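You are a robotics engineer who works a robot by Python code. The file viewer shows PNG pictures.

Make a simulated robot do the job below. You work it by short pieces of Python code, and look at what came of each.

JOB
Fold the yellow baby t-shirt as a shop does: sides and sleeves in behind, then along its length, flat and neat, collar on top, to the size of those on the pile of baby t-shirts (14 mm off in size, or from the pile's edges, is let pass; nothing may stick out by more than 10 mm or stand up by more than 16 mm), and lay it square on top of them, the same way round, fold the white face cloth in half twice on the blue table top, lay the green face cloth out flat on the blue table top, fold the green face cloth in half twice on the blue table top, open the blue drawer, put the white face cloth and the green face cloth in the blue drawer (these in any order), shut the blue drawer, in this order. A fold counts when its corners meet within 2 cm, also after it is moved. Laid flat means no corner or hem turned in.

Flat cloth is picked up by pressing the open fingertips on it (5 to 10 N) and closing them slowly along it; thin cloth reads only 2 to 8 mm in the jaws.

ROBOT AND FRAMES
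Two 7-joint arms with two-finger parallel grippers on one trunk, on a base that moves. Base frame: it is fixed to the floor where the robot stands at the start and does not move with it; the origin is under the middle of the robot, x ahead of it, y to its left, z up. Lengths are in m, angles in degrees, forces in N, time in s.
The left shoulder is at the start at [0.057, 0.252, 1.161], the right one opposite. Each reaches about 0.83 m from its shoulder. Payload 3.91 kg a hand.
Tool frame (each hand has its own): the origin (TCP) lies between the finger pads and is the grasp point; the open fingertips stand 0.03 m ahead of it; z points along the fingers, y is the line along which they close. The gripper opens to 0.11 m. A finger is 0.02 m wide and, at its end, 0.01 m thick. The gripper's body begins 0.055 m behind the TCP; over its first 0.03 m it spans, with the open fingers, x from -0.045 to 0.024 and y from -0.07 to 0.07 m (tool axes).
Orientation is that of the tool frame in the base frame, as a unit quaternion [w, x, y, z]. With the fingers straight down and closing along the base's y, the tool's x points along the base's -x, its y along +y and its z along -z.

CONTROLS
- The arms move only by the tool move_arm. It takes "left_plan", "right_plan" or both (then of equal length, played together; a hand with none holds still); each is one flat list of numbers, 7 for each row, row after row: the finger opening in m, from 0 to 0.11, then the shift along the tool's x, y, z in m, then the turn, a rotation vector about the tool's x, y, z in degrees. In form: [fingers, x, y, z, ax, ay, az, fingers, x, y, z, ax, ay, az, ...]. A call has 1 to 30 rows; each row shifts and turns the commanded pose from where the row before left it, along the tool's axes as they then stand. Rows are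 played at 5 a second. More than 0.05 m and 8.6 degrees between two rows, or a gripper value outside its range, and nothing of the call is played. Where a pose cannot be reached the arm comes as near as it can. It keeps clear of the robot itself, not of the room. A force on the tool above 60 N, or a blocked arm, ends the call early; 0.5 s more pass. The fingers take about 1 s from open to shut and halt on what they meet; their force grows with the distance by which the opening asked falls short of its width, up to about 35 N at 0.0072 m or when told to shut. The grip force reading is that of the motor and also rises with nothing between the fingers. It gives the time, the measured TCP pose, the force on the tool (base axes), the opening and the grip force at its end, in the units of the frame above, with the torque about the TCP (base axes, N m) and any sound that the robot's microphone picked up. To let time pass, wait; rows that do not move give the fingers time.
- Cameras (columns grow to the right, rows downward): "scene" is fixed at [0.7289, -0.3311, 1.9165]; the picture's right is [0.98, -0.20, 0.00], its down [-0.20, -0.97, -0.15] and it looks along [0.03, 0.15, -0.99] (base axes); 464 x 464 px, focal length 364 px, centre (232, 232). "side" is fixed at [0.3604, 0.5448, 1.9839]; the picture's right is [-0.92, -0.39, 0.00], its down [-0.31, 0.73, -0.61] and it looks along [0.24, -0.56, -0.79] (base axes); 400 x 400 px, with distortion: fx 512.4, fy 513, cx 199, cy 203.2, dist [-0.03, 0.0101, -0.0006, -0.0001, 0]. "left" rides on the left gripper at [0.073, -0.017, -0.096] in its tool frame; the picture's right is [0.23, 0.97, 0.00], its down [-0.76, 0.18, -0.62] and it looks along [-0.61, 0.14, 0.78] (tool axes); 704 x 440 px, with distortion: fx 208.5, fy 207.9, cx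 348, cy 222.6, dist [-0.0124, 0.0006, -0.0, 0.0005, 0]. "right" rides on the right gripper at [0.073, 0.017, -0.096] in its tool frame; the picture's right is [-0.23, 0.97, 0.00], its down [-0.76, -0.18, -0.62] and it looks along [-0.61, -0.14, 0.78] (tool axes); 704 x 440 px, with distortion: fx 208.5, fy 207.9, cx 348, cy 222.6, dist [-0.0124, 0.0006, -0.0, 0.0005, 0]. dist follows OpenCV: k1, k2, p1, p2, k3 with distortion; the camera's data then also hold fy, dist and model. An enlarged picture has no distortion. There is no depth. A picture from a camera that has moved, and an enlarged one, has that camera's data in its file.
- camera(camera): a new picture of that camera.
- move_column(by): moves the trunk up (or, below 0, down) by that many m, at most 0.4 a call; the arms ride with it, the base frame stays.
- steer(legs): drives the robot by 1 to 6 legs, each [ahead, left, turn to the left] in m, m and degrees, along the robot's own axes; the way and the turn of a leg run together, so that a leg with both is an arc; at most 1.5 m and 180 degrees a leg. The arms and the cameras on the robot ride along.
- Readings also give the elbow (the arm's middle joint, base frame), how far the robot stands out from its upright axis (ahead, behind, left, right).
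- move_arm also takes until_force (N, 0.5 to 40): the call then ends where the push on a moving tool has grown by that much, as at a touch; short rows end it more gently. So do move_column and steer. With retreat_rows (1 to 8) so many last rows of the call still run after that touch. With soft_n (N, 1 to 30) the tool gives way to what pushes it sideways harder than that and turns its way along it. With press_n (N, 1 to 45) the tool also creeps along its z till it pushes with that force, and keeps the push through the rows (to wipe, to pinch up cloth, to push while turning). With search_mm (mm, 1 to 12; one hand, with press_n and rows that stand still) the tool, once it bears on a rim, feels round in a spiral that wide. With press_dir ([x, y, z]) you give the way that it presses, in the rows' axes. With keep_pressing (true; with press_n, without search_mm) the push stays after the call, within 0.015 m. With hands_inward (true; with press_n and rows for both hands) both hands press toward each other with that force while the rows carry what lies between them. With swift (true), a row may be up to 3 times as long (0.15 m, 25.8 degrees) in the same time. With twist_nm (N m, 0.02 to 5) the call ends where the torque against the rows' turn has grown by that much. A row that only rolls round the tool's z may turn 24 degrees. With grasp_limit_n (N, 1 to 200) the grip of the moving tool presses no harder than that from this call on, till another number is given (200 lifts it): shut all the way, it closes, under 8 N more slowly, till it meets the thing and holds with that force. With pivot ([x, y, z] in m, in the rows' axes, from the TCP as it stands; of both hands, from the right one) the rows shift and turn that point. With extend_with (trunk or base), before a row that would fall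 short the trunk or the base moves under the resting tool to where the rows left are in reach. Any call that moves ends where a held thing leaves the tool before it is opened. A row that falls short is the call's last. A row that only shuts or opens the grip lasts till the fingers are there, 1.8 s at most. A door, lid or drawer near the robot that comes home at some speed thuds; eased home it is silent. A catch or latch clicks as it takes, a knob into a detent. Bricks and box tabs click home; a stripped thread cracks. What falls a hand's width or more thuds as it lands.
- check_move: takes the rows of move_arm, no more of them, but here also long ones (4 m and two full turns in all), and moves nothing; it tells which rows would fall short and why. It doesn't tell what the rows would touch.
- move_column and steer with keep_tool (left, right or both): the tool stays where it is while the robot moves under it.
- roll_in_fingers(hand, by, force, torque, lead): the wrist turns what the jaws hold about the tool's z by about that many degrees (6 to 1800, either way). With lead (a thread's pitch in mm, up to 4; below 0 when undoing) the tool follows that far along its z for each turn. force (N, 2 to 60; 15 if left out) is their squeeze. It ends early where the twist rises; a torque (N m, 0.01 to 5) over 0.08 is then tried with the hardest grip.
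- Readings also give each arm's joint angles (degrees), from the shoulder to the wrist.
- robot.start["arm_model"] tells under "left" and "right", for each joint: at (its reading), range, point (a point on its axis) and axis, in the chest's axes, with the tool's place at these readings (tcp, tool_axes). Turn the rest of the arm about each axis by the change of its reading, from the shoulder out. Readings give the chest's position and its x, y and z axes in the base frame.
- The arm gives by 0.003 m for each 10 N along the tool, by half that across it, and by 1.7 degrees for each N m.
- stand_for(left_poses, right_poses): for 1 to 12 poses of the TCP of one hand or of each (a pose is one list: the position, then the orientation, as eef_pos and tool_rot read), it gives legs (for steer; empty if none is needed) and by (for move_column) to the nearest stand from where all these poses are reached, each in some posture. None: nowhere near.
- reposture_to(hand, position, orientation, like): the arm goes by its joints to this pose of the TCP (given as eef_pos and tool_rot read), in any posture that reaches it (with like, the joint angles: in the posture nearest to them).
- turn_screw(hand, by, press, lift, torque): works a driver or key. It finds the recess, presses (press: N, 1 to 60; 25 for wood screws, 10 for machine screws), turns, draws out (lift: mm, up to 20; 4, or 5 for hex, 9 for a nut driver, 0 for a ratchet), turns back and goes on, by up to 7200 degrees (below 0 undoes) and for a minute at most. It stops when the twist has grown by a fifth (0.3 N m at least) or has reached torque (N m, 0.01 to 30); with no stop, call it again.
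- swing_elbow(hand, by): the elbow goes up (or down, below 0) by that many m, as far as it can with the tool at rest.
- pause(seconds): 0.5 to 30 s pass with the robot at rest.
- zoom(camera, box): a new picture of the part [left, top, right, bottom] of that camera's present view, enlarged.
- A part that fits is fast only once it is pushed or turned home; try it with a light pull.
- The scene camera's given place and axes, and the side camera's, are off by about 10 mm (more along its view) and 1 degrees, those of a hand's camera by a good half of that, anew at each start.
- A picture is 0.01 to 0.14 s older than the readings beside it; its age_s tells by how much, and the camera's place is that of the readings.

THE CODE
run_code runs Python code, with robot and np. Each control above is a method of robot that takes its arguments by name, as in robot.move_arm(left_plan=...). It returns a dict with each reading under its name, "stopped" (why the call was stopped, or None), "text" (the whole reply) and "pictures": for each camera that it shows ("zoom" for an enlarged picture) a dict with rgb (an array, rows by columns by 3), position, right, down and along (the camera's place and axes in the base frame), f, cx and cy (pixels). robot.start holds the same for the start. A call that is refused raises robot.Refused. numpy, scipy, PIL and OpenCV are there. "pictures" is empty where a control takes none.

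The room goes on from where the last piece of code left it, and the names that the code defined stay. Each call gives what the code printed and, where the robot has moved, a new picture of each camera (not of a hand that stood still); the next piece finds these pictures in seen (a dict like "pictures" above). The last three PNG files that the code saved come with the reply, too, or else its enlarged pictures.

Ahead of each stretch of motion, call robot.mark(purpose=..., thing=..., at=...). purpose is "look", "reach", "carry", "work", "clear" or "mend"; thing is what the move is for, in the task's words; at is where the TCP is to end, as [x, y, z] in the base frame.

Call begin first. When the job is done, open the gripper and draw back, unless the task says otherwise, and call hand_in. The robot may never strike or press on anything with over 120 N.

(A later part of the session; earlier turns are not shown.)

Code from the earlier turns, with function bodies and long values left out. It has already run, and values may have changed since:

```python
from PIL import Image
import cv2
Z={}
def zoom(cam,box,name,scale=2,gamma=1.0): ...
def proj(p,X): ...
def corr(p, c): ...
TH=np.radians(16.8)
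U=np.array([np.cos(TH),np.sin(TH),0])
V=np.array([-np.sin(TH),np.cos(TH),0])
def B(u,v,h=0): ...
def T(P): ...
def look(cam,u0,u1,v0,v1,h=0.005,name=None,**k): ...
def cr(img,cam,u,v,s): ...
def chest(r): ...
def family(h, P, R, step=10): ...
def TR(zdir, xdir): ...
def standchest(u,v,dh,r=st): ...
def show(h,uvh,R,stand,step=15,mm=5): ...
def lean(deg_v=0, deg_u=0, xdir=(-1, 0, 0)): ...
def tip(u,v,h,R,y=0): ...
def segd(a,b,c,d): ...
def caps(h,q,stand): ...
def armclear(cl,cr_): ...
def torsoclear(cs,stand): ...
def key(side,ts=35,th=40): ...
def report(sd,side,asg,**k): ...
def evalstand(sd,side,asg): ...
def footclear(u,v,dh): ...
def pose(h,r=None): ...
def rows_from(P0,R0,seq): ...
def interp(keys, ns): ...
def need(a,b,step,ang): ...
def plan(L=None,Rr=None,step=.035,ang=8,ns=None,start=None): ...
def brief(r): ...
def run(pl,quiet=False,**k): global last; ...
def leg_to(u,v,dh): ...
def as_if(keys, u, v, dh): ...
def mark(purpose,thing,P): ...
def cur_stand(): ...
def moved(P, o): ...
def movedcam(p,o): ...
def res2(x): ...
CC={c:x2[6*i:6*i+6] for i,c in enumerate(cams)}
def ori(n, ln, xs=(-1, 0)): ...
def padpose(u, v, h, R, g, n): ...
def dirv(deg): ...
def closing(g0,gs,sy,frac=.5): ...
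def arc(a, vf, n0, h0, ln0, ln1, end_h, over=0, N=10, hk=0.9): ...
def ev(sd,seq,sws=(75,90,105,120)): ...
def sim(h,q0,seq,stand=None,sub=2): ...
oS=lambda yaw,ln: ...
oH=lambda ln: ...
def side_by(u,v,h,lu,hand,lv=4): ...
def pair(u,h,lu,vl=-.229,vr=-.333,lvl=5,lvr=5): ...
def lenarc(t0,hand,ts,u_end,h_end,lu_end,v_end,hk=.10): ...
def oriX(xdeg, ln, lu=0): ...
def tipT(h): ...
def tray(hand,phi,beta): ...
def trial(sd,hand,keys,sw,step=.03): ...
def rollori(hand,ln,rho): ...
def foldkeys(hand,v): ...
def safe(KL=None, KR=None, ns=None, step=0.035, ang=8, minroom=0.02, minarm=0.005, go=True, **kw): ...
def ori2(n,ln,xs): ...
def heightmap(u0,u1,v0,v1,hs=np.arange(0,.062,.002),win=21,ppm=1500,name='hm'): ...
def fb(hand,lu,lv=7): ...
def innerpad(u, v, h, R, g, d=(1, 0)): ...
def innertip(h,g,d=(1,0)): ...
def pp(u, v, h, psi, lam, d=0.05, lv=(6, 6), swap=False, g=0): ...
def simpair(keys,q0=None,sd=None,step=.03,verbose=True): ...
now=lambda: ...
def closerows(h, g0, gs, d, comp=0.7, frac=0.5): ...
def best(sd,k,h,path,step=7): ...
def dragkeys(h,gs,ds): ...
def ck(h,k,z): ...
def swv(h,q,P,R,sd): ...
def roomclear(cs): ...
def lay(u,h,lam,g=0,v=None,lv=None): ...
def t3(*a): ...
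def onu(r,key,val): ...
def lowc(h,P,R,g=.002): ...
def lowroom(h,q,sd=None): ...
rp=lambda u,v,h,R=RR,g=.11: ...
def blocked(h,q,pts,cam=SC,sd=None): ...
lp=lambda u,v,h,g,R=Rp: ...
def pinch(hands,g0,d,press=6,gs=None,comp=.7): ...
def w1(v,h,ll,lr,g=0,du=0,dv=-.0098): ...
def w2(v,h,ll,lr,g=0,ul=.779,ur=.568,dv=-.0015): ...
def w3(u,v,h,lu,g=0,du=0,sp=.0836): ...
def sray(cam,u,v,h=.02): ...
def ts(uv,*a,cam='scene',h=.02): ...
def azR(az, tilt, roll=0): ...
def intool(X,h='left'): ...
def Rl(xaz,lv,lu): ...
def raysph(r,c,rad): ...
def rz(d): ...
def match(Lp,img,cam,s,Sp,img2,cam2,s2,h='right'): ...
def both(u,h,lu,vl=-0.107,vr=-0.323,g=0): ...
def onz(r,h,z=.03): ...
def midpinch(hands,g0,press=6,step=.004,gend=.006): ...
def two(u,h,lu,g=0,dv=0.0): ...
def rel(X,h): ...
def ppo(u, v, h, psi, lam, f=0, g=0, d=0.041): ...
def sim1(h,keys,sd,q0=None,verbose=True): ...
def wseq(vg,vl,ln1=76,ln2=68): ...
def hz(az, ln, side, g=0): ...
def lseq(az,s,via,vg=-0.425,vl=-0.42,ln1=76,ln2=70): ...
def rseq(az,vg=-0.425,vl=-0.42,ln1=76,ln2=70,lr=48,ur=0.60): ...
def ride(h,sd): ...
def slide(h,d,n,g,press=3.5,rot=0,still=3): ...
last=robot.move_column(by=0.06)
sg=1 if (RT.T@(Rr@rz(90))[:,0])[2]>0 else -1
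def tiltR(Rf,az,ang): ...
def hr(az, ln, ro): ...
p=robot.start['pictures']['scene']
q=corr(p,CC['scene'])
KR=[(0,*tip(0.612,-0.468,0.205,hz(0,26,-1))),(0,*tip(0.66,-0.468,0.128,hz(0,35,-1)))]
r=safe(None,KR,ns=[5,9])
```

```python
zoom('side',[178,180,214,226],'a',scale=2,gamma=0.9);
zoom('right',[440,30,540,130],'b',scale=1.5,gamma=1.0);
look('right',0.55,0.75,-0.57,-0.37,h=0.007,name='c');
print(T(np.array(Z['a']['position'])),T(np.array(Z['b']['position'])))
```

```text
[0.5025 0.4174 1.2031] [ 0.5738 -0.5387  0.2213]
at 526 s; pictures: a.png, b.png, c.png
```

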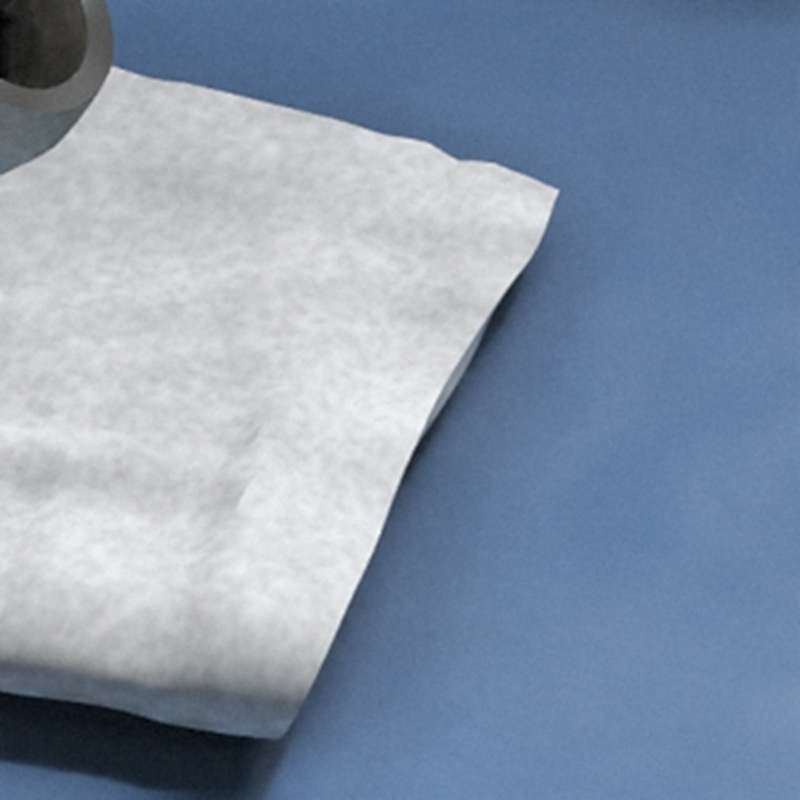

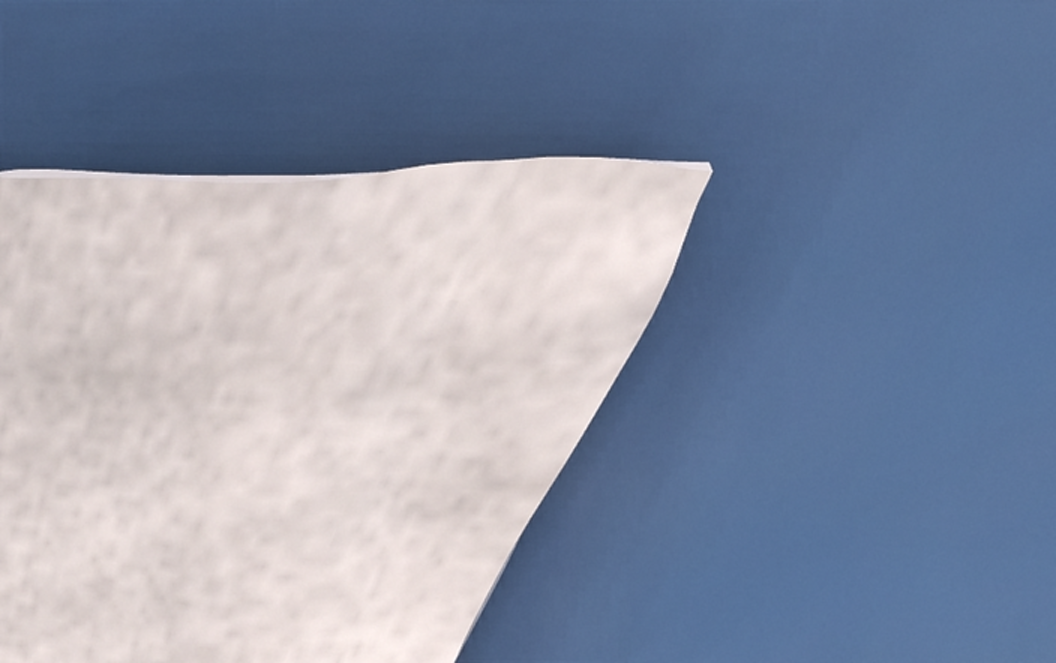

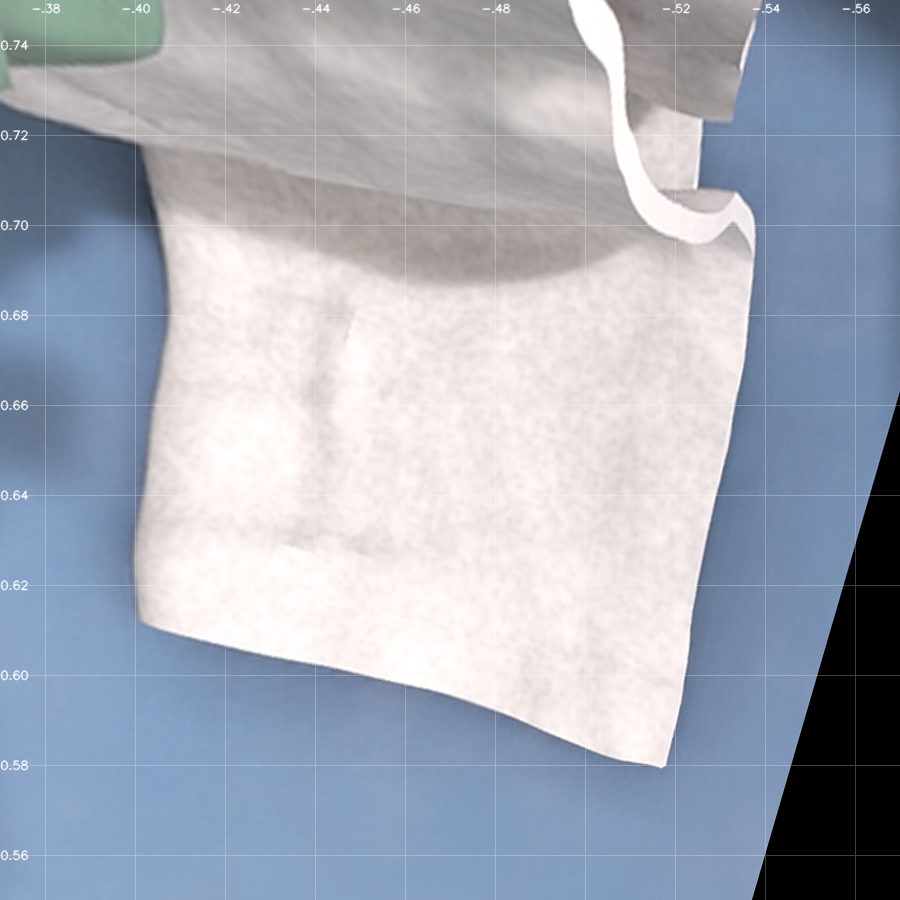

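```python
zoom('scene',[215,235,285,305],'a',scale=1,gamma=1.0);
zoom('right',[280,40,420,220],'b',scale=1,gamma=1.3);
zoom('side',[155,130,245,240],'c',scale=2,gamma=1.3);
```

```text
at 526 s; pictures: a.png, b.png, c.png
```

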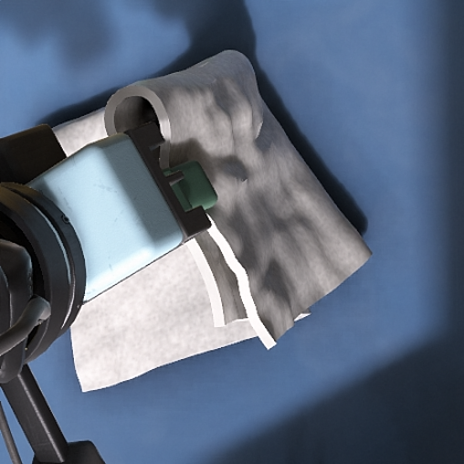

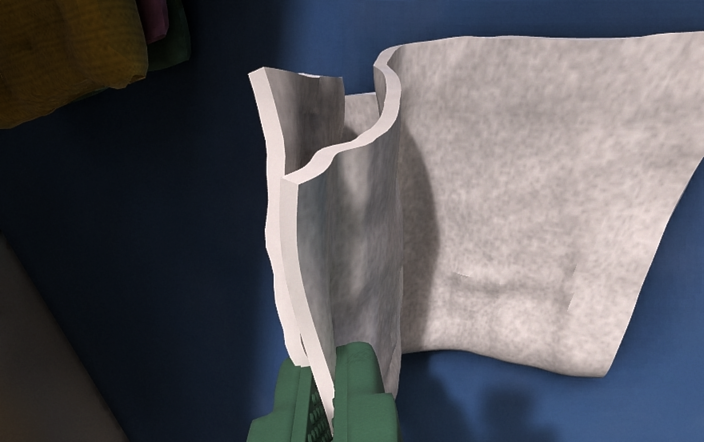

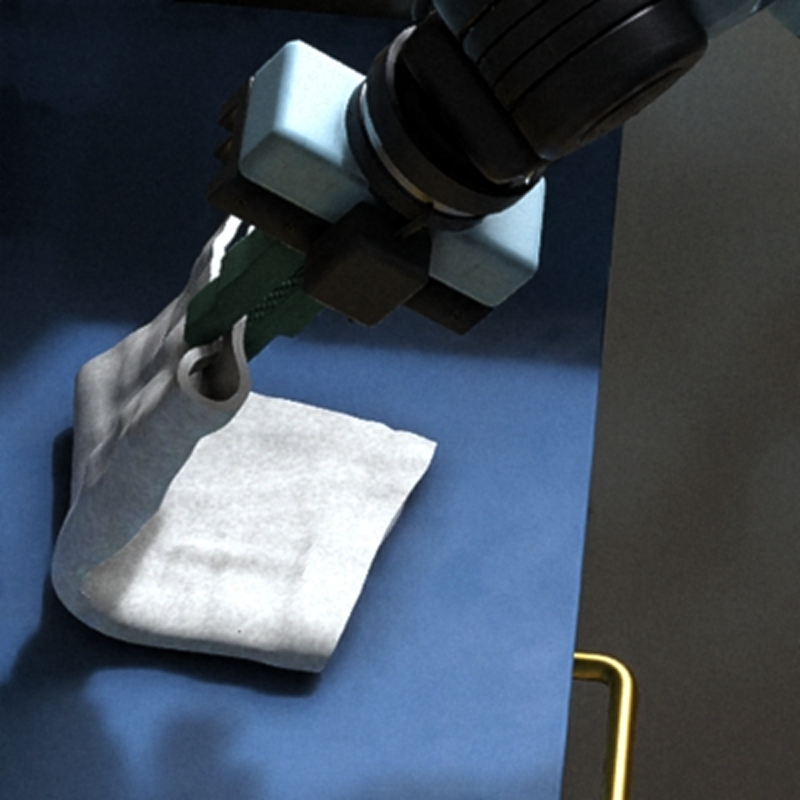

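```python
for n,a,b in [('D',(272,346),(257,71)),('C',(220,325),(290,181)),('B',(83,390),None)]:
    if b:
        X,e=t3(('a','scene',*a,1),('b','right',*b,1));print(n,X,e,intool(X,'right'))
print('tube',t3(('a','scene',128,88,1),('c','side',213,404,2)))
print('tubeB',onu(cr('c','side',320,668,2),'h',0.006), t3(('a','scene',83,390,1),('c','side',437,443,2)))
print('finger',t3(('a','scene',207,185,1),('b','right',297,358,1)))
print('foldR outer',t3(('a','scene',372,252,1),('b','right',342,78,1)))
```

```text
D [ 0.6588 -0.5368  0.1273] [0.0035 0.0035] [0.069  0.0006 0.0302]
C [ 0.644  -0.519   0.1417] [0.0036 0.0036] [0.0513 0.0045 0.0098]
tube (array([ 0.6537, -0.4119,  0.1471]), array([0.0024, 0.0024]))
tubeB [ 0.613  -0.3981  0.006 ] (array([ 0.5787, -0.5112,  0.0079]), array([0., 0.]))
finger (array([ 0.6705, -0.4669,  0.127 ]), array([0.0063, 0.0063]))
foldR outer (array([ 0.7296, -0.5255, -0.0025]), array([0.0066, 0.0066]))
at 526 s; pictures: none, as the robot has not moved
```

```python
sd=cur_stand()
print(need, sg)
for az,ln,ro in [(-45,40,0),(-45,50,0),(-50,55,0),(-45,45,45),(-45,45,90),(-60,50,0),(-45,60,0),(-45,60,90)]:
    R=hr(az,ln,ro)
    keys=[now()[0],(0.0,*tip(0.60,-0.36,0.07,R)),(0.0,*tip(0.635,-0.42,0.012,R))]
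    print(az,ln,ro);sim1('left',keys,sd)
print('right')
Rl=hz(-12,58,-1)
KR=[(0,*tip(0.635,-0.467,0.09,hz(-5,45,-1))),(0,*tip(0.618,-0.466,0.05,hz(-10,54,-1))),(0,*tip(0.617,-0.466,0.026,Rl)),(0.02,*tip(0.615,-0.532,0.03,Rl))]
sim1('right',[now()[1]]+KR,sd);
```

```text
<function need at 0x7f5bb64f3d80> -1
-45 40 0
1 n 12 err 0.000 room 0.189 torso 0.013 [ 82 -17 -99  48  51 -40 -52] elb [0.367 0.004 0.328]
2 n 4 err 0.253 room 0.071 torso -0.006 [  71  -23 -109    2   89  -27  -92] elb [ 0.324 -0.024  0.277]
-45 50 0
1 n 12 err 0.000 room 0.165 torso 0.023 [  81  -13 -103   56   32  -33  -32] elb [0.372 0.028 0.317]
2 n 4 err 0.196 room 0.072 torso -0.005 [  72  -23 -127    6   90  -14  -74] elb [ 0.325 -0.02   0.274]
-50 55 0
1 n 12 err 0.000 room 0.149 torso 0.029 [  81  -11 -105   57   25  -25  -29] elb [0.375 0.043 0.312]
2 n 4 err 0.169 room 0.070 torso -0.006 [  71  -23 -106   12   74   -8  -84] elb [ 0.324 -0.025  0.278]
-45 45 45
1 n 12 err 0.000 room 0.177 torso 0.016 [  90  -17 -116   53   50  -30  -77] elb [0.379 0.006 0.357]
2 n 4 err 0.262 room 0.087 torso -0.004 [  75  -23 -124   14   82  -21 -113] elb [ 0.334 -0.021  0.289]
-45 45 90
1 n 17 err 0.000 room 0.177 torso 0.005 [  98  -23 -134   53   57  -21 -107] elb [ 0.377 -0.018  0.395]
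2 n 4 err 0.258 room 0.075 torso -0.005 [  72  -23 -122    4   92  -20 -172] elb [ 0.325 -0.022  0.276]
-60 50 0
1 n 12 err 0.000 room 0.161 torso 0.027 [  87  -12 -112   52   65  -17  -64] elb [0.384 0.033 0.341]
2 n 4 err 0.178 room 0.072 torso -0.005 [  70  -21  -94   17   92  -19 -119] elb [ 0.327 -0.017  0.275]
-45 60 0
1 n 12 err 0.000 room 0.138 torso 0.028 [  77  -10 -103   59    6  -29  -13] elb [0.366 0.044 0.294]
2 n 4 err 0.180 room 0.054 torso -0.008 [ 68 -23 -43   2   0   1 -73] elb [ 0.335 -0.017  0.288]
-45 60 90
1 n 17 err 0.000 room 0.138 torso 0.015 [  94  -19 -134   59    3  -28  -62] elb [0.381 0.004 0.37 ]
2 n 4 err 0.180 room 0.067 torso -0.006 [  68  -22  -94   26    2  -14 -113] elb [ 0.321 -0.019  0.269]
right
1 n 2 err 0.000 room 0.109 torso 0.175 [ 74  59 -86 101  24 -50 -16] elb [ 0.258 -0.641  0.35 ]
2 n 2 err 0.000 room 0.080 torso 0.172 [ 63  56 -84 101  -1 -53   3] elb [ 0.245 -0.632  0.312]
3 n 1 err 0.000 room 0.071 torso 0.166 [ 59  53 -84  97 -11 -55  10] elb [ 0.244 -0.62   0.29 ]
4 n 3 err 0.000 room 0.071 torso 0.168 [ 59  60 -83  95 -11 -46  12] elb [ 0.221 -0.646  0.312]
at 526 s; pictures: none, as the robot has not moved
```

```python
def shifted(u,v,dz=0,dh=0):
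    cs=cur_stand();x_,y_,hd=last['robot x, y, heading'];o=np.array([x_,y_,0]);M=rz(np.degrees(TH)+dh-hd)
    n=u*U+v*V;n[2]=0
    return (n+M@(cs[0]-o)+np.array([0,0,dz]),M@cs[1])
print(T(shifted(0.051,-0.121,0,0.4)[0]),T(cur_stand()[0]))
for st in [(0.13,-0.13,0),(0.15,-0.16,0),(0.14,-0.20,0),(0.18,-0.2,0)]:
    sd=shifted(*st);print('STAND',st)
    R=hr(-45,42,0)
    sim1('left',[ride('left',sd),(0.0,*tip(0.60,-0.36,0.07,R)),(0.0,*tip(0.635,-0.42,0.012,R))],sd)
    sim1('right',[ride('right',sd),now()[1]]+KR,sd);
```

```text
[ 0.0641 -0.121   0.4536] [ 0.0642 -0.121   0.4536]
STAND (0.13, -0.13, 0)
1 n 11 err 0.000 room 0.185 torso 0.033 [  82   -9 -103   74   33  -49  -28] elb [0.46  0.039 0.319]
2 n 4 err 0.071 room 0.108 torso -0.006 [ 71 -23 -97  33  38 -34 -50] elb [ 0.405 -0.037  0.281]
1 n 3 err 0.000 room 0.129 torso 0.178 [ 81  65 -87 112  43 -57 -29] elb [ 0.316 -0.671  0.383]
2 n 2 err 0.000 room 0.105 torso 0.188 [ 70  66 -88 117  15 -56  -7] elb [ 0.296 -0.674  0.357]
3 n 2 err 0.000 room 0.073 torso 0.182 [ 60  62 -89 115  -8 -61  10] elb [ 0.29  -0.663  0.321]
4 n 1 err 0.000 room 0.059 torso 0.176 [ 56  59 -89 111 -17 -64  16] elb [ 0.291 -0.651  0.299]
5 n 3 err 0.000 room 0.061 torso 0.178 [ 56  67 -89 109 -19 -54  20] elb [ 0.264 -0.677  0.329]
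STAND (0.15, -0.16, 0)
1 n 10 err 0.000 room 0.185 torso 0.046 [  82   -4 -104   84   29  -53  -24] elb [0.486 0.041 0.317]
2 n 4 err 0.000 room 0.126 torso 0.007 [  76  -19 -106   52   35  -38  -33] elb [ 0.447 -0.044  0.294]
1 n 4 err 0.000 room 0.103 torso 0.176 [ 80  63 -87 118  39 -62 -23] elb [ 0.341 -0.697  0.378]
2 n 2 err 0.000 room 0.093 torso 0.185 [ 70  64 -89 122  12 -62  -4] elb [ 0.323 -0.698  0.349]
3 n 2 err 0.000 room 0.057 torso 0.178 [ 60  60 -91 119 -10 -68  11] elb [ 0.317 -0.685  0.311]
4 n 1 err 0.000 room 0.041 torso 0.172 [ 56  56 -92 114 -19 -70  17] elb [ 0.318 -0.672  0.289]
5 n 3 err 0.000 room 0.043 torso 0.174 [ 56  65 -92 114 -20 -61  20] elb [ 0.289 -0.702  0.323]
STAND (0.14, -0.2, 0)
1 n 9 err 0.000 room 0.185 torso 0.063 [  83    3 -104   90   29  -52  -24] elb [0.481 0.04  0.319]
2 n 4 err 0.000 room 0.126 torso 0.026 [  77  -11 -106   61   32  -39  -31] elb [ 0.455 -0.041  0.294]
1 n 4 err 0.000 room 0.085 torso 0.172 [ 81  57 -87 116  38 -66 -20] elb [ 0.361 -0.715  0.367]
2 n 2 err 0.000 room 0.077 torso 0.173 [ 71  57 -90 121  13 -68  -2] elb [ 0.343 -0.715  0.334]
3 n 2 err 0.000 room 0.038 torso 0.166 [ 62  53 -92 118  -8 -73  11] elb [ 0.334 -0.7    0.294]
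4 n 1 err 0.000 room 0.021 torso 0.159 [ 58  50 -93 113 -17 -75  16] elb [ 0.332 -0.687  0.274]
5 n 3 err 0.000 room 0.023 torso 0.162 [ 58  59 -93 114 -18 -66  18] elb [ 0.304 -0.724  0.306]
STAND (0.18, -0.2, 0)
1 n 8 err 0.000 room 0.185 torso 0.063 [  82    3 -106   97   25  -57  -19] elb [0.519 0.041 0.314]
2 n 4 err 0.000 room 0.126 torso 0.030 [  77   -9 -107   71   26  -45  -24] elb [ 0.495 -0.031  0.289]
1 n 6 err 0.000 room 0.072 torso 0.174 [ 79  61 -88 124  34 -69 -16] elb [ 0.382 -0.728  0.368]
2 n 2 err 0.000 room 0.071 torso 0.179 [ 69  60 -91 128   9 -71   1] elb [ 0.366 -0.726  0.335]
3 n 2 err 0.000 room 0.037 torso 0.169 [ 59  55 -94 124 -13 -77  13] elb [ 0.359 -0.709  0.294]
4 n 1 err 0.000 room 0.018 torso 0.164 [ 55  52 -96 118 -20 -79  18] elb [ 0.358 -0.696  0.273]
5 n 3 err 0.000 room 0.022 torso 0.166 [ 56  62 -96 119 -22 -70  21] elb [ 0.328 -0.733  0.31 ]
at 526 s; pictures: none, as the robot has not moved
```

```python
mark('reach','white face cloth (left hand to steady it)',B(0.635,-0.42,0.04))
r=robot.steer(legs=[leg_to(0.155,-0.162,0)],keep_tool='right');last=r;brief(r)
look('right',0.55,0.75,-0.57,-0.37,h=0.007,name='c');
```

```text
left tip [ 0.5272 -0.0908  0.1388] z [ 0.47 -0.12 -0.88] x [ 0.05  0.99 -0.11] open 0.0325 grip 0.1 F [-1.4 -0.7  0.2] 
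    q [82.3, 32.2, -94.0, 134.4, 36.3, -91.1, 10.6] elb [0.464 0.24  0.333]
right tip [ 0.6614 -0.4679  0.1273] z [ 0.57  0.   -0.82] x [-0. -1. -0.] open 0.0048 grip 29.7 F [ 0.2 -0.2  0.2] 
    q [80.5, 63.9, -87.3, 118.5, 38.8, -61.6, -22.4] elb [ 0.346 -0.701  0.378]
t 528.9 stopped None stand [ 0.16  -0.165] -0.3 chest [ 0.169 -0.162  0.453] [-0.482, 0.032]
['stops so far: 3']
at 529 s; pictures: scene, left, side, c.png
```

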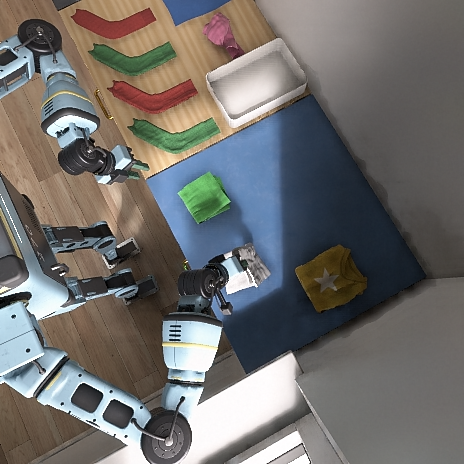

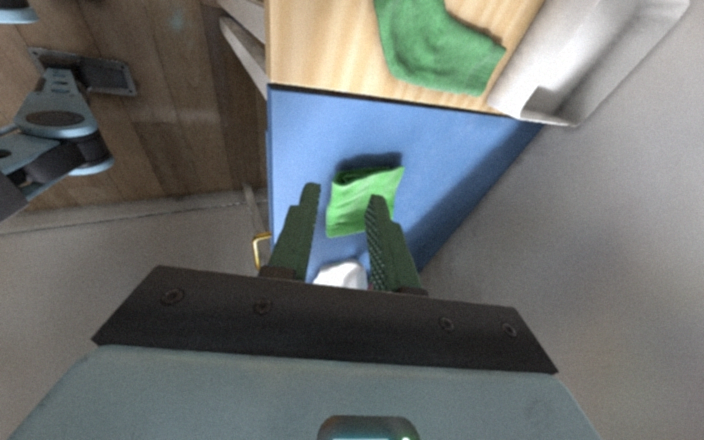

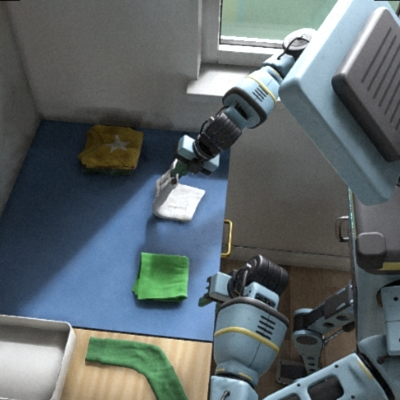

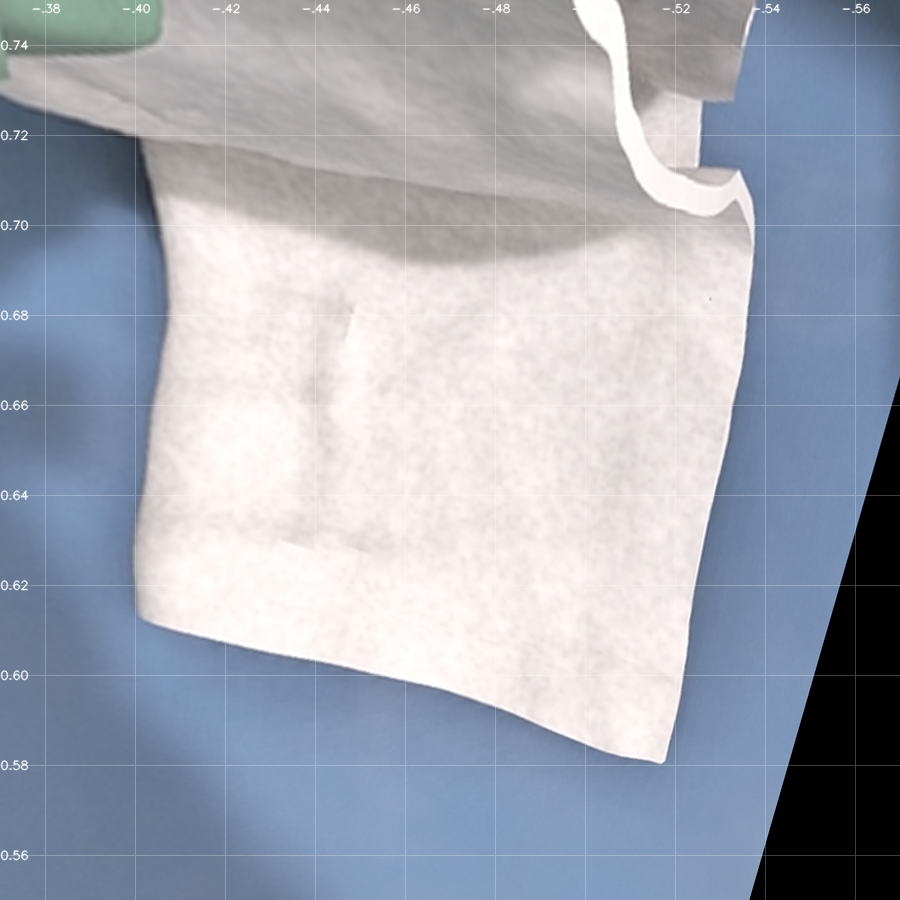

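```python
RLp=hr(-60,40,0)
Rl=hz(-12,58,-1)
KR=[(0,*tip(0.636,-0.467,0.09,hz(-5,45,-1))),(0,*tip(0.620,-0.466,0.052,hz(-10,54,-1))),(0,*tip(0.617,-0.466,0.028,Rl))]
KL=[(0.02,*tip(0.565,-0.19,0.12,hr(-32,33,0))),(0.005,*tip(0.595,-0.28,0.10,hr(-50,38,0))),(0,*tip(0.61,-0.33,0.08,RLp))]
simpair([now()]+[list(x) for x in zip(KL,KR)]+[[(0,*tip(0.645,-0.42,0.012,RLp)),KR[-1]]]);
```

```text
1 n 4 err 0.000 0.000 arm 0.199 room 0.093 torso 0.103 [  87   21 -100  119   36  -74  -15] [ 70  64 -89 123  12 -63  -3]
2 n 4 err 0.000 0.000 arm 0.127 room 0.057 torso 0.082 [  87   11 -102  102   37  -55  -32] [ 60  60 -91 120 -10 -69  12]
3 n 2 err 0.000 0.000 arm 0.090 room 0.040 torso 0.066 [  87    4 -104   88   44  -42  -46] [ 56  56 -92 116 -19 -71  17]
4 n 4 err 0.000 0.000 arm 0.031 room 0.040 torso 0.012 [  79  -17 -108   49   60  -29  -65] [ 56  56 -92 116 -19 -71  17]
at 529 s; pictures: none, as the robot has not moved
```

```python
mark('work','white face cloth: second fold',B(0.617,-0.466,0.04))
r=safe(KL,KR,ns=[5,5,4])
look('scene',0.55,0.75,-0.57,-0.37,h=0.012,name='a');
zoom('right',[240,40,480,260],'b',scale=1.5,gamma=1.2);
zoom('side',[145,165,215,235],'c',scale=2,gamma=1.1);
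```

```text
hand room 0.019 rows 14 room 0.040 arm 0.090 every row is in reach OK
left tip [ 0.6103 -0.3296  0.0802] z [ 0.33 -0.56 -0.76] x [0.87 0.5  0.  ] open 0.0 grip 26.6 F [-1.3 -1.   0. ] 
    q [86.3, 4.8, -103.7, 88.8, 43.4, -42.1, -45.7] elb [0.505 0.087 0.336]
right tip [ 0.6166 -0.4663  0.0275] z [ 0.83 -0.18 -0.53] x [-0.21 -0.98  0.  ] open 0.0048 grip 29.8 F [-0.  -0.1  0.1] 
    q [55.2, 56.3, -92.0, 115.7, -19.2, -71.5, 17.2] elb [ 0.322 -0.676  0.288]
t 532.6 stopped None stand [ 0.16  -0.165] -0.3 chest [ 0.169 -0.162  0.453] [-0.482, 0.032]
["left joints allow a turn about the tool's z of: [140.0, -200.0]", "right joints allow a turn about the tool's z of: [250.0, -220.0]", 'stops so far: 3']
at 533 s; pictures: scene, right, left, side, a.png, b.png, c.png
```

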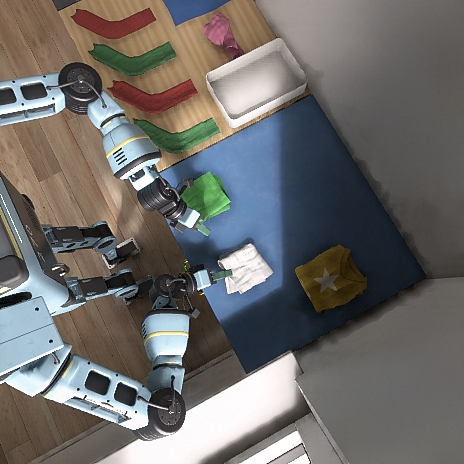

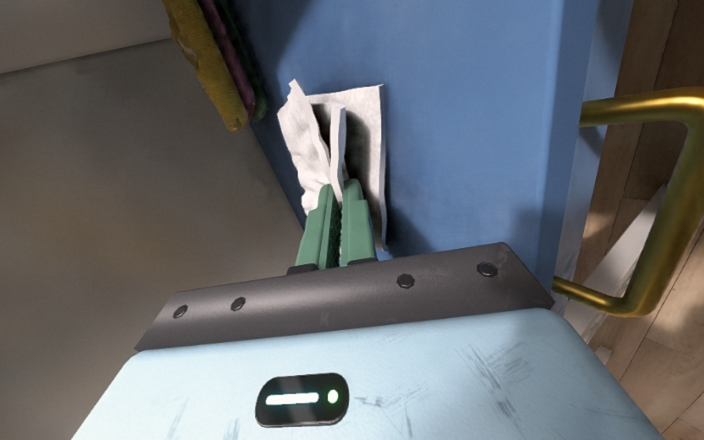

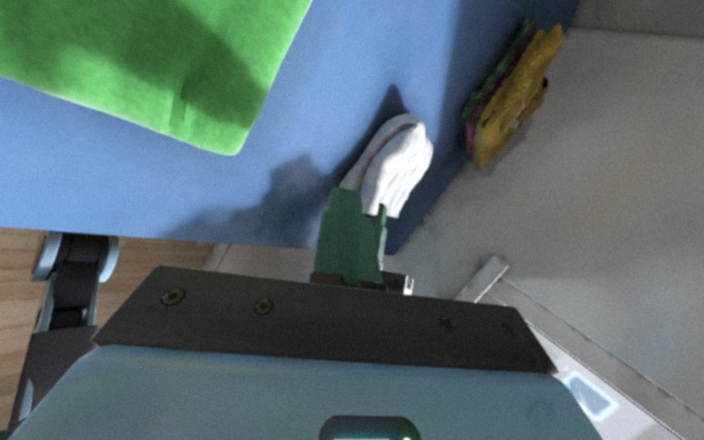

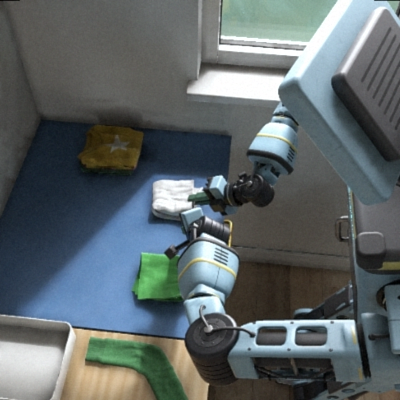

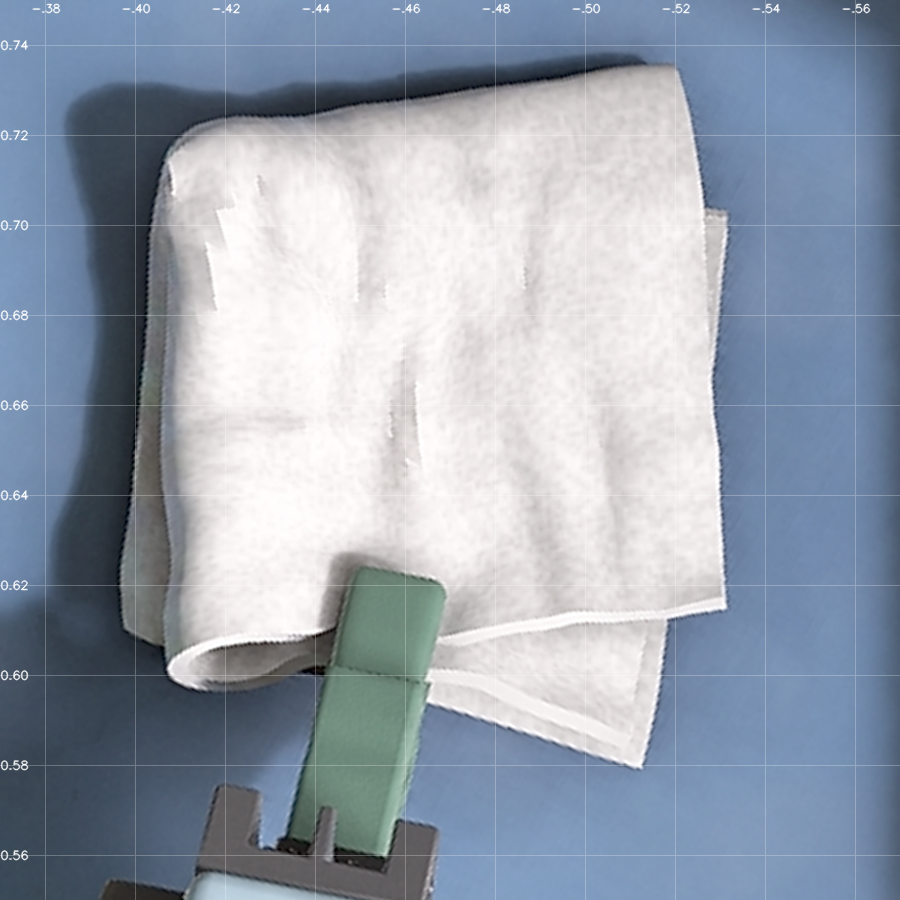

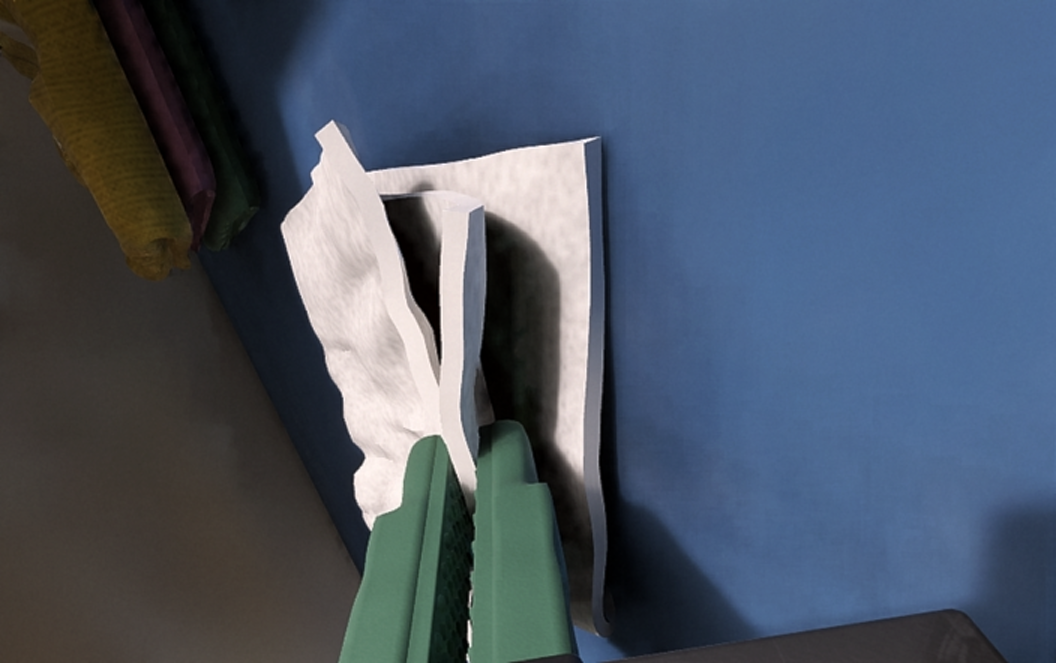

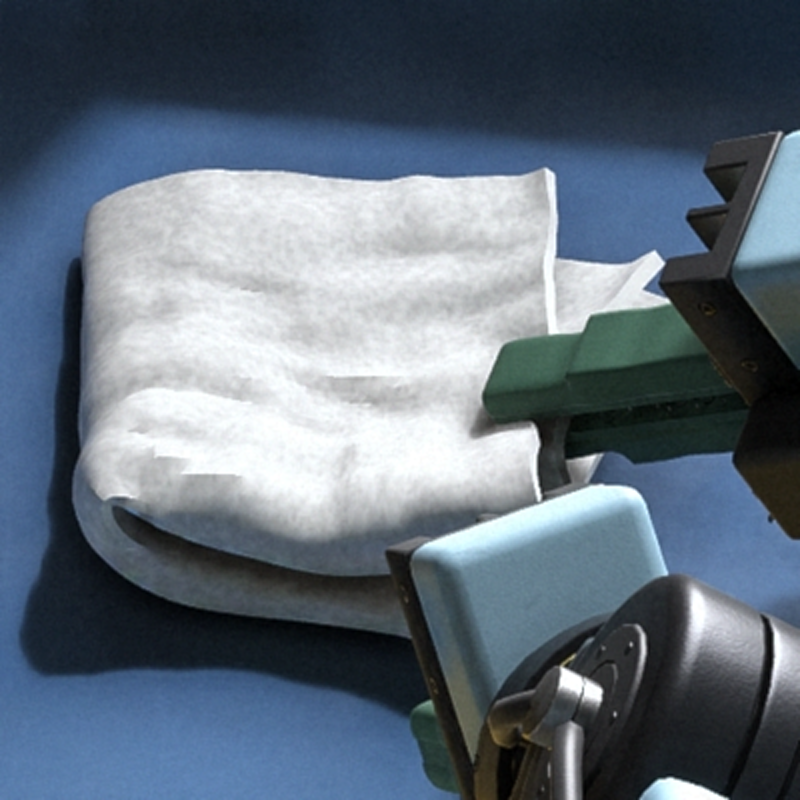

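```python
def ks_edge(ln,az):
    R=hz(az,ln,-1)
    return [(0,*tip(0.56,-0.46,0.024,hz(-10,64,-1))),(0,*tip(0.503,-0.455,0.008,hz(-8,ln,-1))),(0.03,*tip(0.465,-0.455,0.005,R)),(0.03,*tip(0.48,-0.515,0.005,R)),(0.03,*tip(0.512,-0.515,0.005,R)),(0,*tip(0.485,-0.485,0.012,R))]
for st in [(0.16,-0.165,0),(0.10,-0.14,0),(0.05,-0.125,0),(0.05,-0.155,0)]:
    for ln,az in [(72,0),(72,10)]:
        sd=shifted(*st);print('STAND',st,ln,az)
        res,q=sim1('right',[ride('right',sd)]+ks_edge(ln,az),sd,verbose=False);print(res.round(3).T,q.round())
```

```text
STAND (0.16, -0.165, 0) 72 0
[[0.    0.    0.    0.    0.    0.   ]
 [0.028 0.011 0.013 0.023 0.023 0.026]
 [0.149 0.106 0.101 0.126 0.179 0.144]] [  41.   65. -105.  117.  -62.  -76.   37.]
STAND (0.16, -0.165, 0) 72 10
[[0.    0.    0.    0.    0.    0.   ]
 [0.028 0.011 0.017 0.018 0.018 0.023]
 [0.149 0.106 0.111 0.161 0.194 0.178]] [  43.   69. -108.  115.  -71.  -66.   42.]
STAND (0.1, -0.14, 0) 72 0
[[0.    0.    0.    0.    0.    0.   ]
 [0.049 0.034 0.035 0.04  0.04  0.044]
 [0.176 0.166 0.157 0.176 0.19  0.189]] [  45.   66. -100.  112.  -58.  -67.   39.]
STAND (0.1, -0.14, 0) 72 10
[[0.    0.    0.    0.    0.    0.   ]
 [0.049 0.034 0.038 0.033 0.033 0.037]
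 [0.176 0.166 0.167 0.192 0.193 0.193]] [  47.   70. -102.  109.  -68.  -57.   46.]
STAND (0.05, -0.125, 0) 72 0
[[0.    0.    0.    0.    0.    0.   ]
 [0.064 0.049 0.048 0.05  0.051 0.056]
 [0.172 0.173 0.178 0.186 0.187 0.187]] [ 48.  65. -96. 106. -55. -59.  40.]
STAND (0.05, -0.125, 0) 72 10
[[0.    0.    0.    0.    0.    0.   ]
 [0.064 0.049 0.05  0.043 0.043 0.047]
 [0.172 0.173 0.179 0.19  0.19  0.19 ]] [ 49.  68. -98. 103. -67. -49.  49.]
STAND (0.05, -0.155, 0) 72 0
[[0.    0.    0.    0.    0.    0.   ]
 [0.044 0.028 0.027 0.033 0.034 0.038]
 [0.166 0.166 0.172 0.181 0.183 0.182]] [ 49.  62. -97. 108. -52. -62.  36.]
STAND (0.05, -0.155, 0) 72 10
[[0.    0.    0.    0.    0.    0.   ]
 [0.044 0.028 0.029 0.026 0.026 0.03 ]
 [0.166 0.166 0.173 0.186 0.187 0.187]] [ 51.  66. -99. 106. -63. -52.  43.]
at 533 s; pictures: none, as the robot has not moved
```

```python
mark('mend','white face cloth: bring its top end to the table edge',B(0.48,-0.44,0.017))
r=robot.steer(legs=[leg_to(0.09,-0.135,0)]);last=r;brief(r)
t=tipT('right')
KR=[(0,*tip(0.522,t[1],0.02,hz(-9,66,-1))),(0,*tip(0.498,t[1],0.008,hz(-7,74,-1)))]
KL=[(0.01,*tip(0.52,-0.22,0.11,hr(-40,35,0))),(0.02,*tip(0.50,-0.15,0.13,hr(-25,32,0)))]
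r=safe(KL,KR,ns=[4,4])
look('scene',0.45,0.71,-0.58,-0.34,h=0.008,name='a');
zoom('right',[240,40,480,260],'b',scale=1.5,gamma=1.2);
zoom('side',[155,155,255,255],'c',scale=2,gamma=1.1);
```

```text
left tip [ 0.5415 -0.2971  0.0805] z [ 0.33 -0.55 -0.76] x [0.86 0.51 0.  ] open 0.0 grip 27.8 F [-1.  -1.1 -0.1] 
    q [86.4, 4.6, -103.7, 88.5, 43.8, -42.1, -45.9] elb [0.434 0.118 0.336]
right tip [ 0.5487 -0.4335  0.0281] z [ 0.83 -0.17 -0.53] x [-0.2  -0.98  0.  ] open 0.0045 grip 30.8 F [0.  0.  0.2] 
    q [55.3, 56.3, -92.0, 115.7, -19.1, -71.4, 17.1] elb [ 0.257 -0.645  0.288]
t 534.0 stopped None stand [ 0.089 -0.132] 0.4 chest [ 0.099 -0.132  0.453] [-0.483, 0.032]
['stops so far: 3']
hand room 0.071 rows 8 room 0.037 arm 0.109 every row is in reach OK
left tip [ 0.5    -0.1502  0.1299] z [ 0.48 -0.23 -0.85] x [ 0.42  0.91 -0.  ] open 0.0199 grip 0.1 F [-1.5 -1.4  0.2] 
    q [86.7, 19.9, -97.2, 119.1, 37.3, -79.8, -10.3] elb [0.424 0.205 0.344]
right tip [ 0.4979 -0.4334  0.0074] z [ 0.95 -0.12 -0.28] x [-0.12 -0.99 -0.  ] open 0.0048 grip 29.8 F [ 0.2 -0.1  0.2] 
    q [43.9, 55.3, -96.6, 110.3, -50.5, -76.8, 31.5] elb [ 0.222 -0.641  0.259]
t 536.0 stopped None stand [ 0.088 -0.131] 0.4 chest [ 0.1   -0.133  0.453] [-0.483, 0.032]
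["left joints allow a turn about the tool's z of: [200.0, -230.0]", "right joints allow a turn about the tool's z of: [150.0, -220.0]", 'stops so far: 3']
at 536 s; pictures: scene, right, left, side, a.png, b.png, c.png
```

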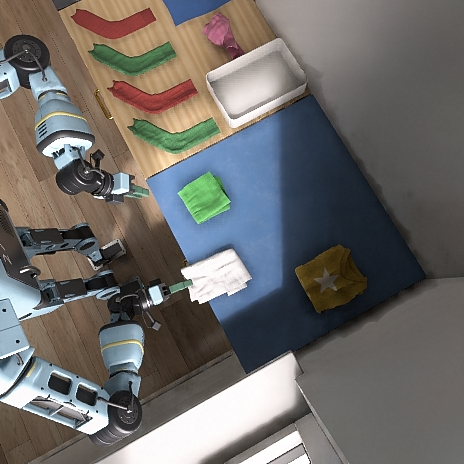

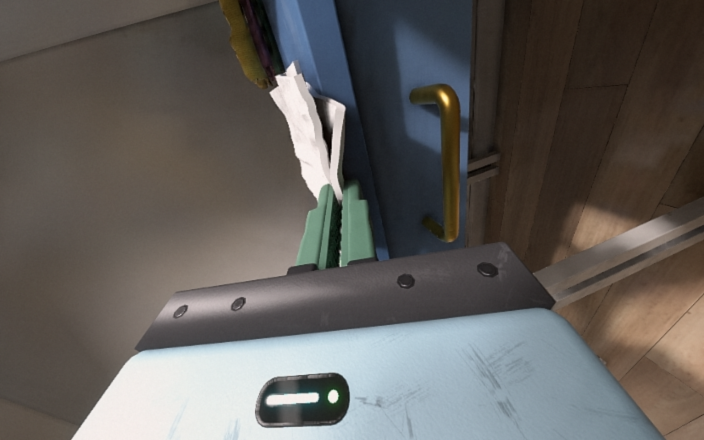

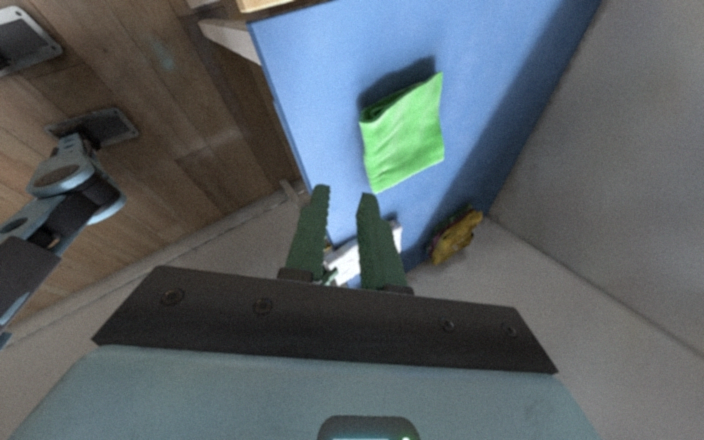

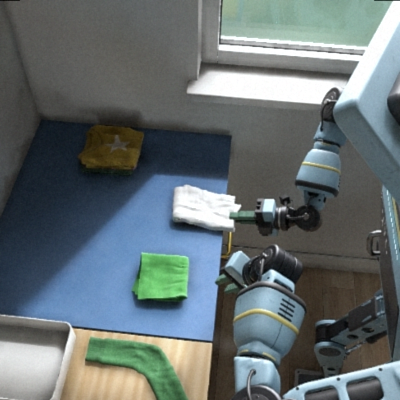

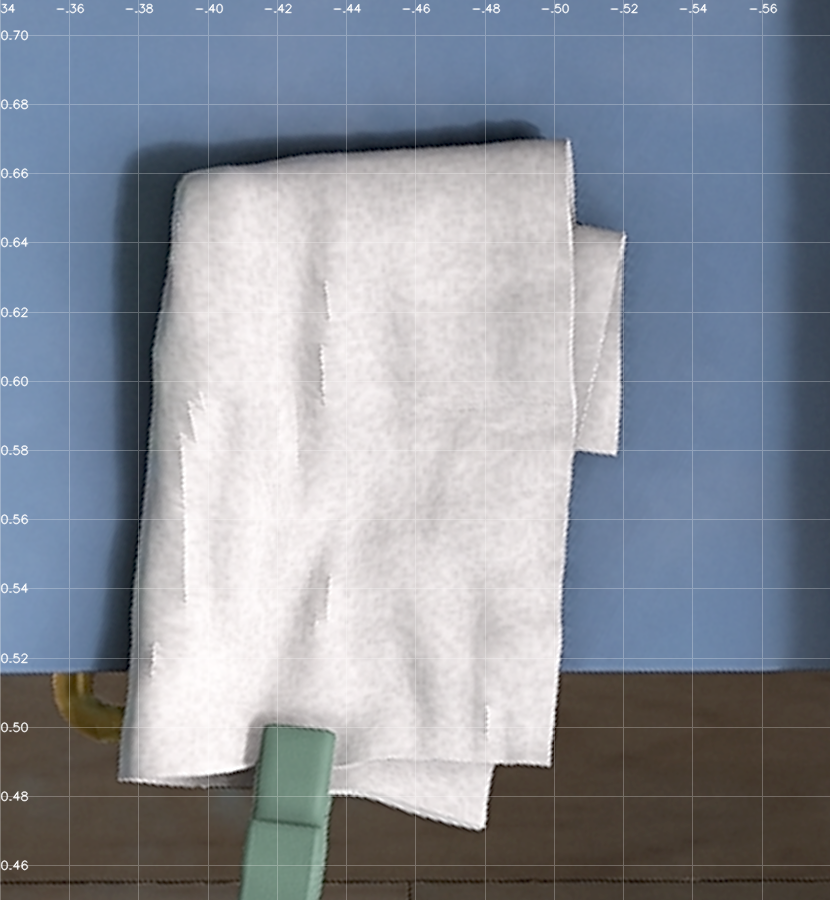

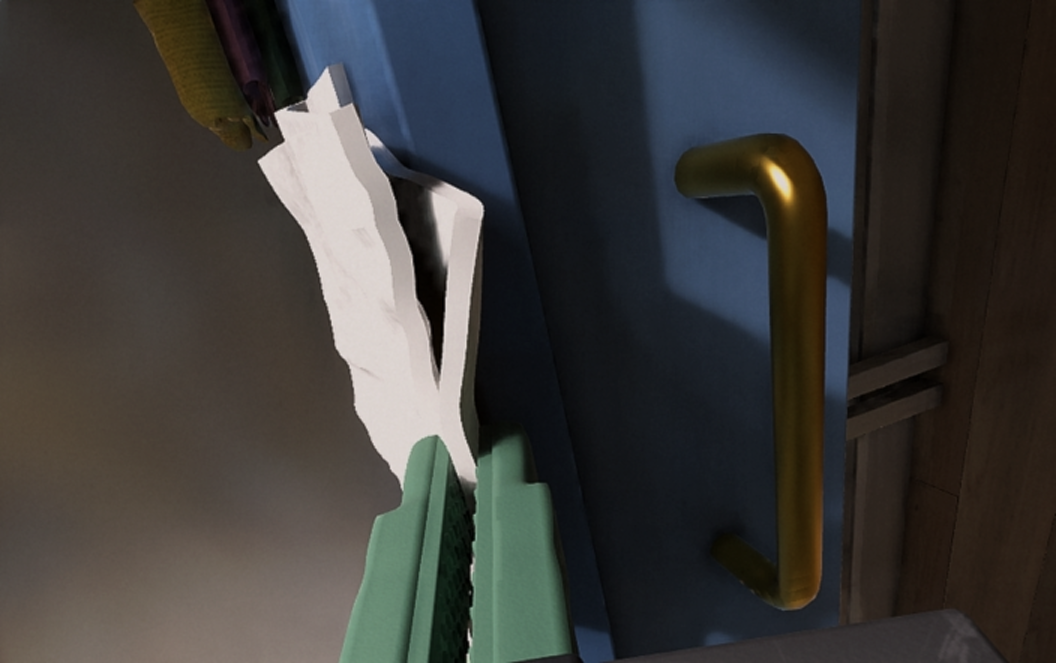

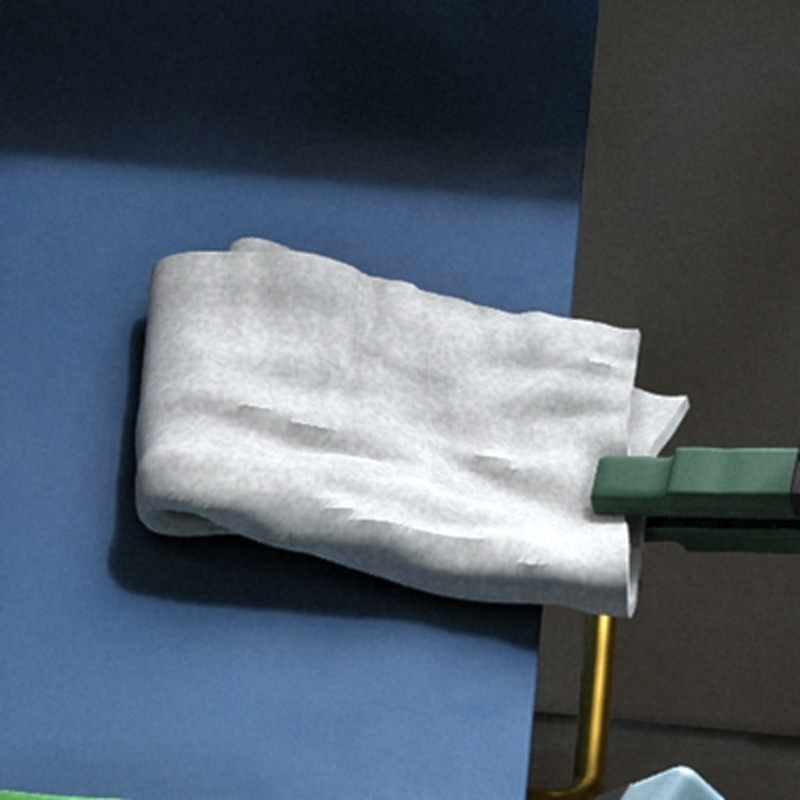

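```python
mark('mend','white face cloth: take its top corner alone',B(0.475,-0.50,0.01))
KR=[(0.03,*tip(0.497,-0.434,0.002,hz(-6,75,-1))),(0.06,*tip(0.495,-0.44,-0.005,hz(-4,76,-1)))]
r=safe(None,KR,ns=[3,3])
look('scene',0.45,0.71,-0.58,-0.34,h=0.004,name='a');
zoom('right',[240,40,480,260],'b',scale=1.5,gamma=1.2);
zoom('side',[195,175,255,245],'c',scale=2,gamma=1.1);
```

```text
hand room 0.100 rows 6 room 0.034 arm 0.246 every row is in reach OK
left tip [ 0.5004 -0.15    0.1298] z [ 0.48 -0.23 -0.85] x [ 0.42  0.91 -0.  ] open 0.0199 grip 0.1 F [-1.1 -0.9  0. ] 
    q [86.7, 19.9, -97.3, 119.1, 37.2, -79.7, -10.4] elb [0.424 0.205 0.344]
right tip [ 0.495  -0.4407 -0.0055] z [ 0.97 -0.07 -0.24] x [-0.07 -1.    0.01] open 0.0594 grip 0.1 F [ 0.1 -0.   0.4] 
    q [42.8, 55.5, -97.9, 105.8, -56.8, -74.4, 36.1] elb [ 0.217 -0.642  0.258]
t 537.8 stopped None stand [ 0.088 -0.131] 0.4 chest [ 0.1   -0.133  0.453] [-0.483, 0.032]
["right joints allow a turn about the tool's z of: [140.0, -220.0]", 'stops so far: 3']
at 538 s; pictures: scene, right, side, a.png, b.png, c.png
```

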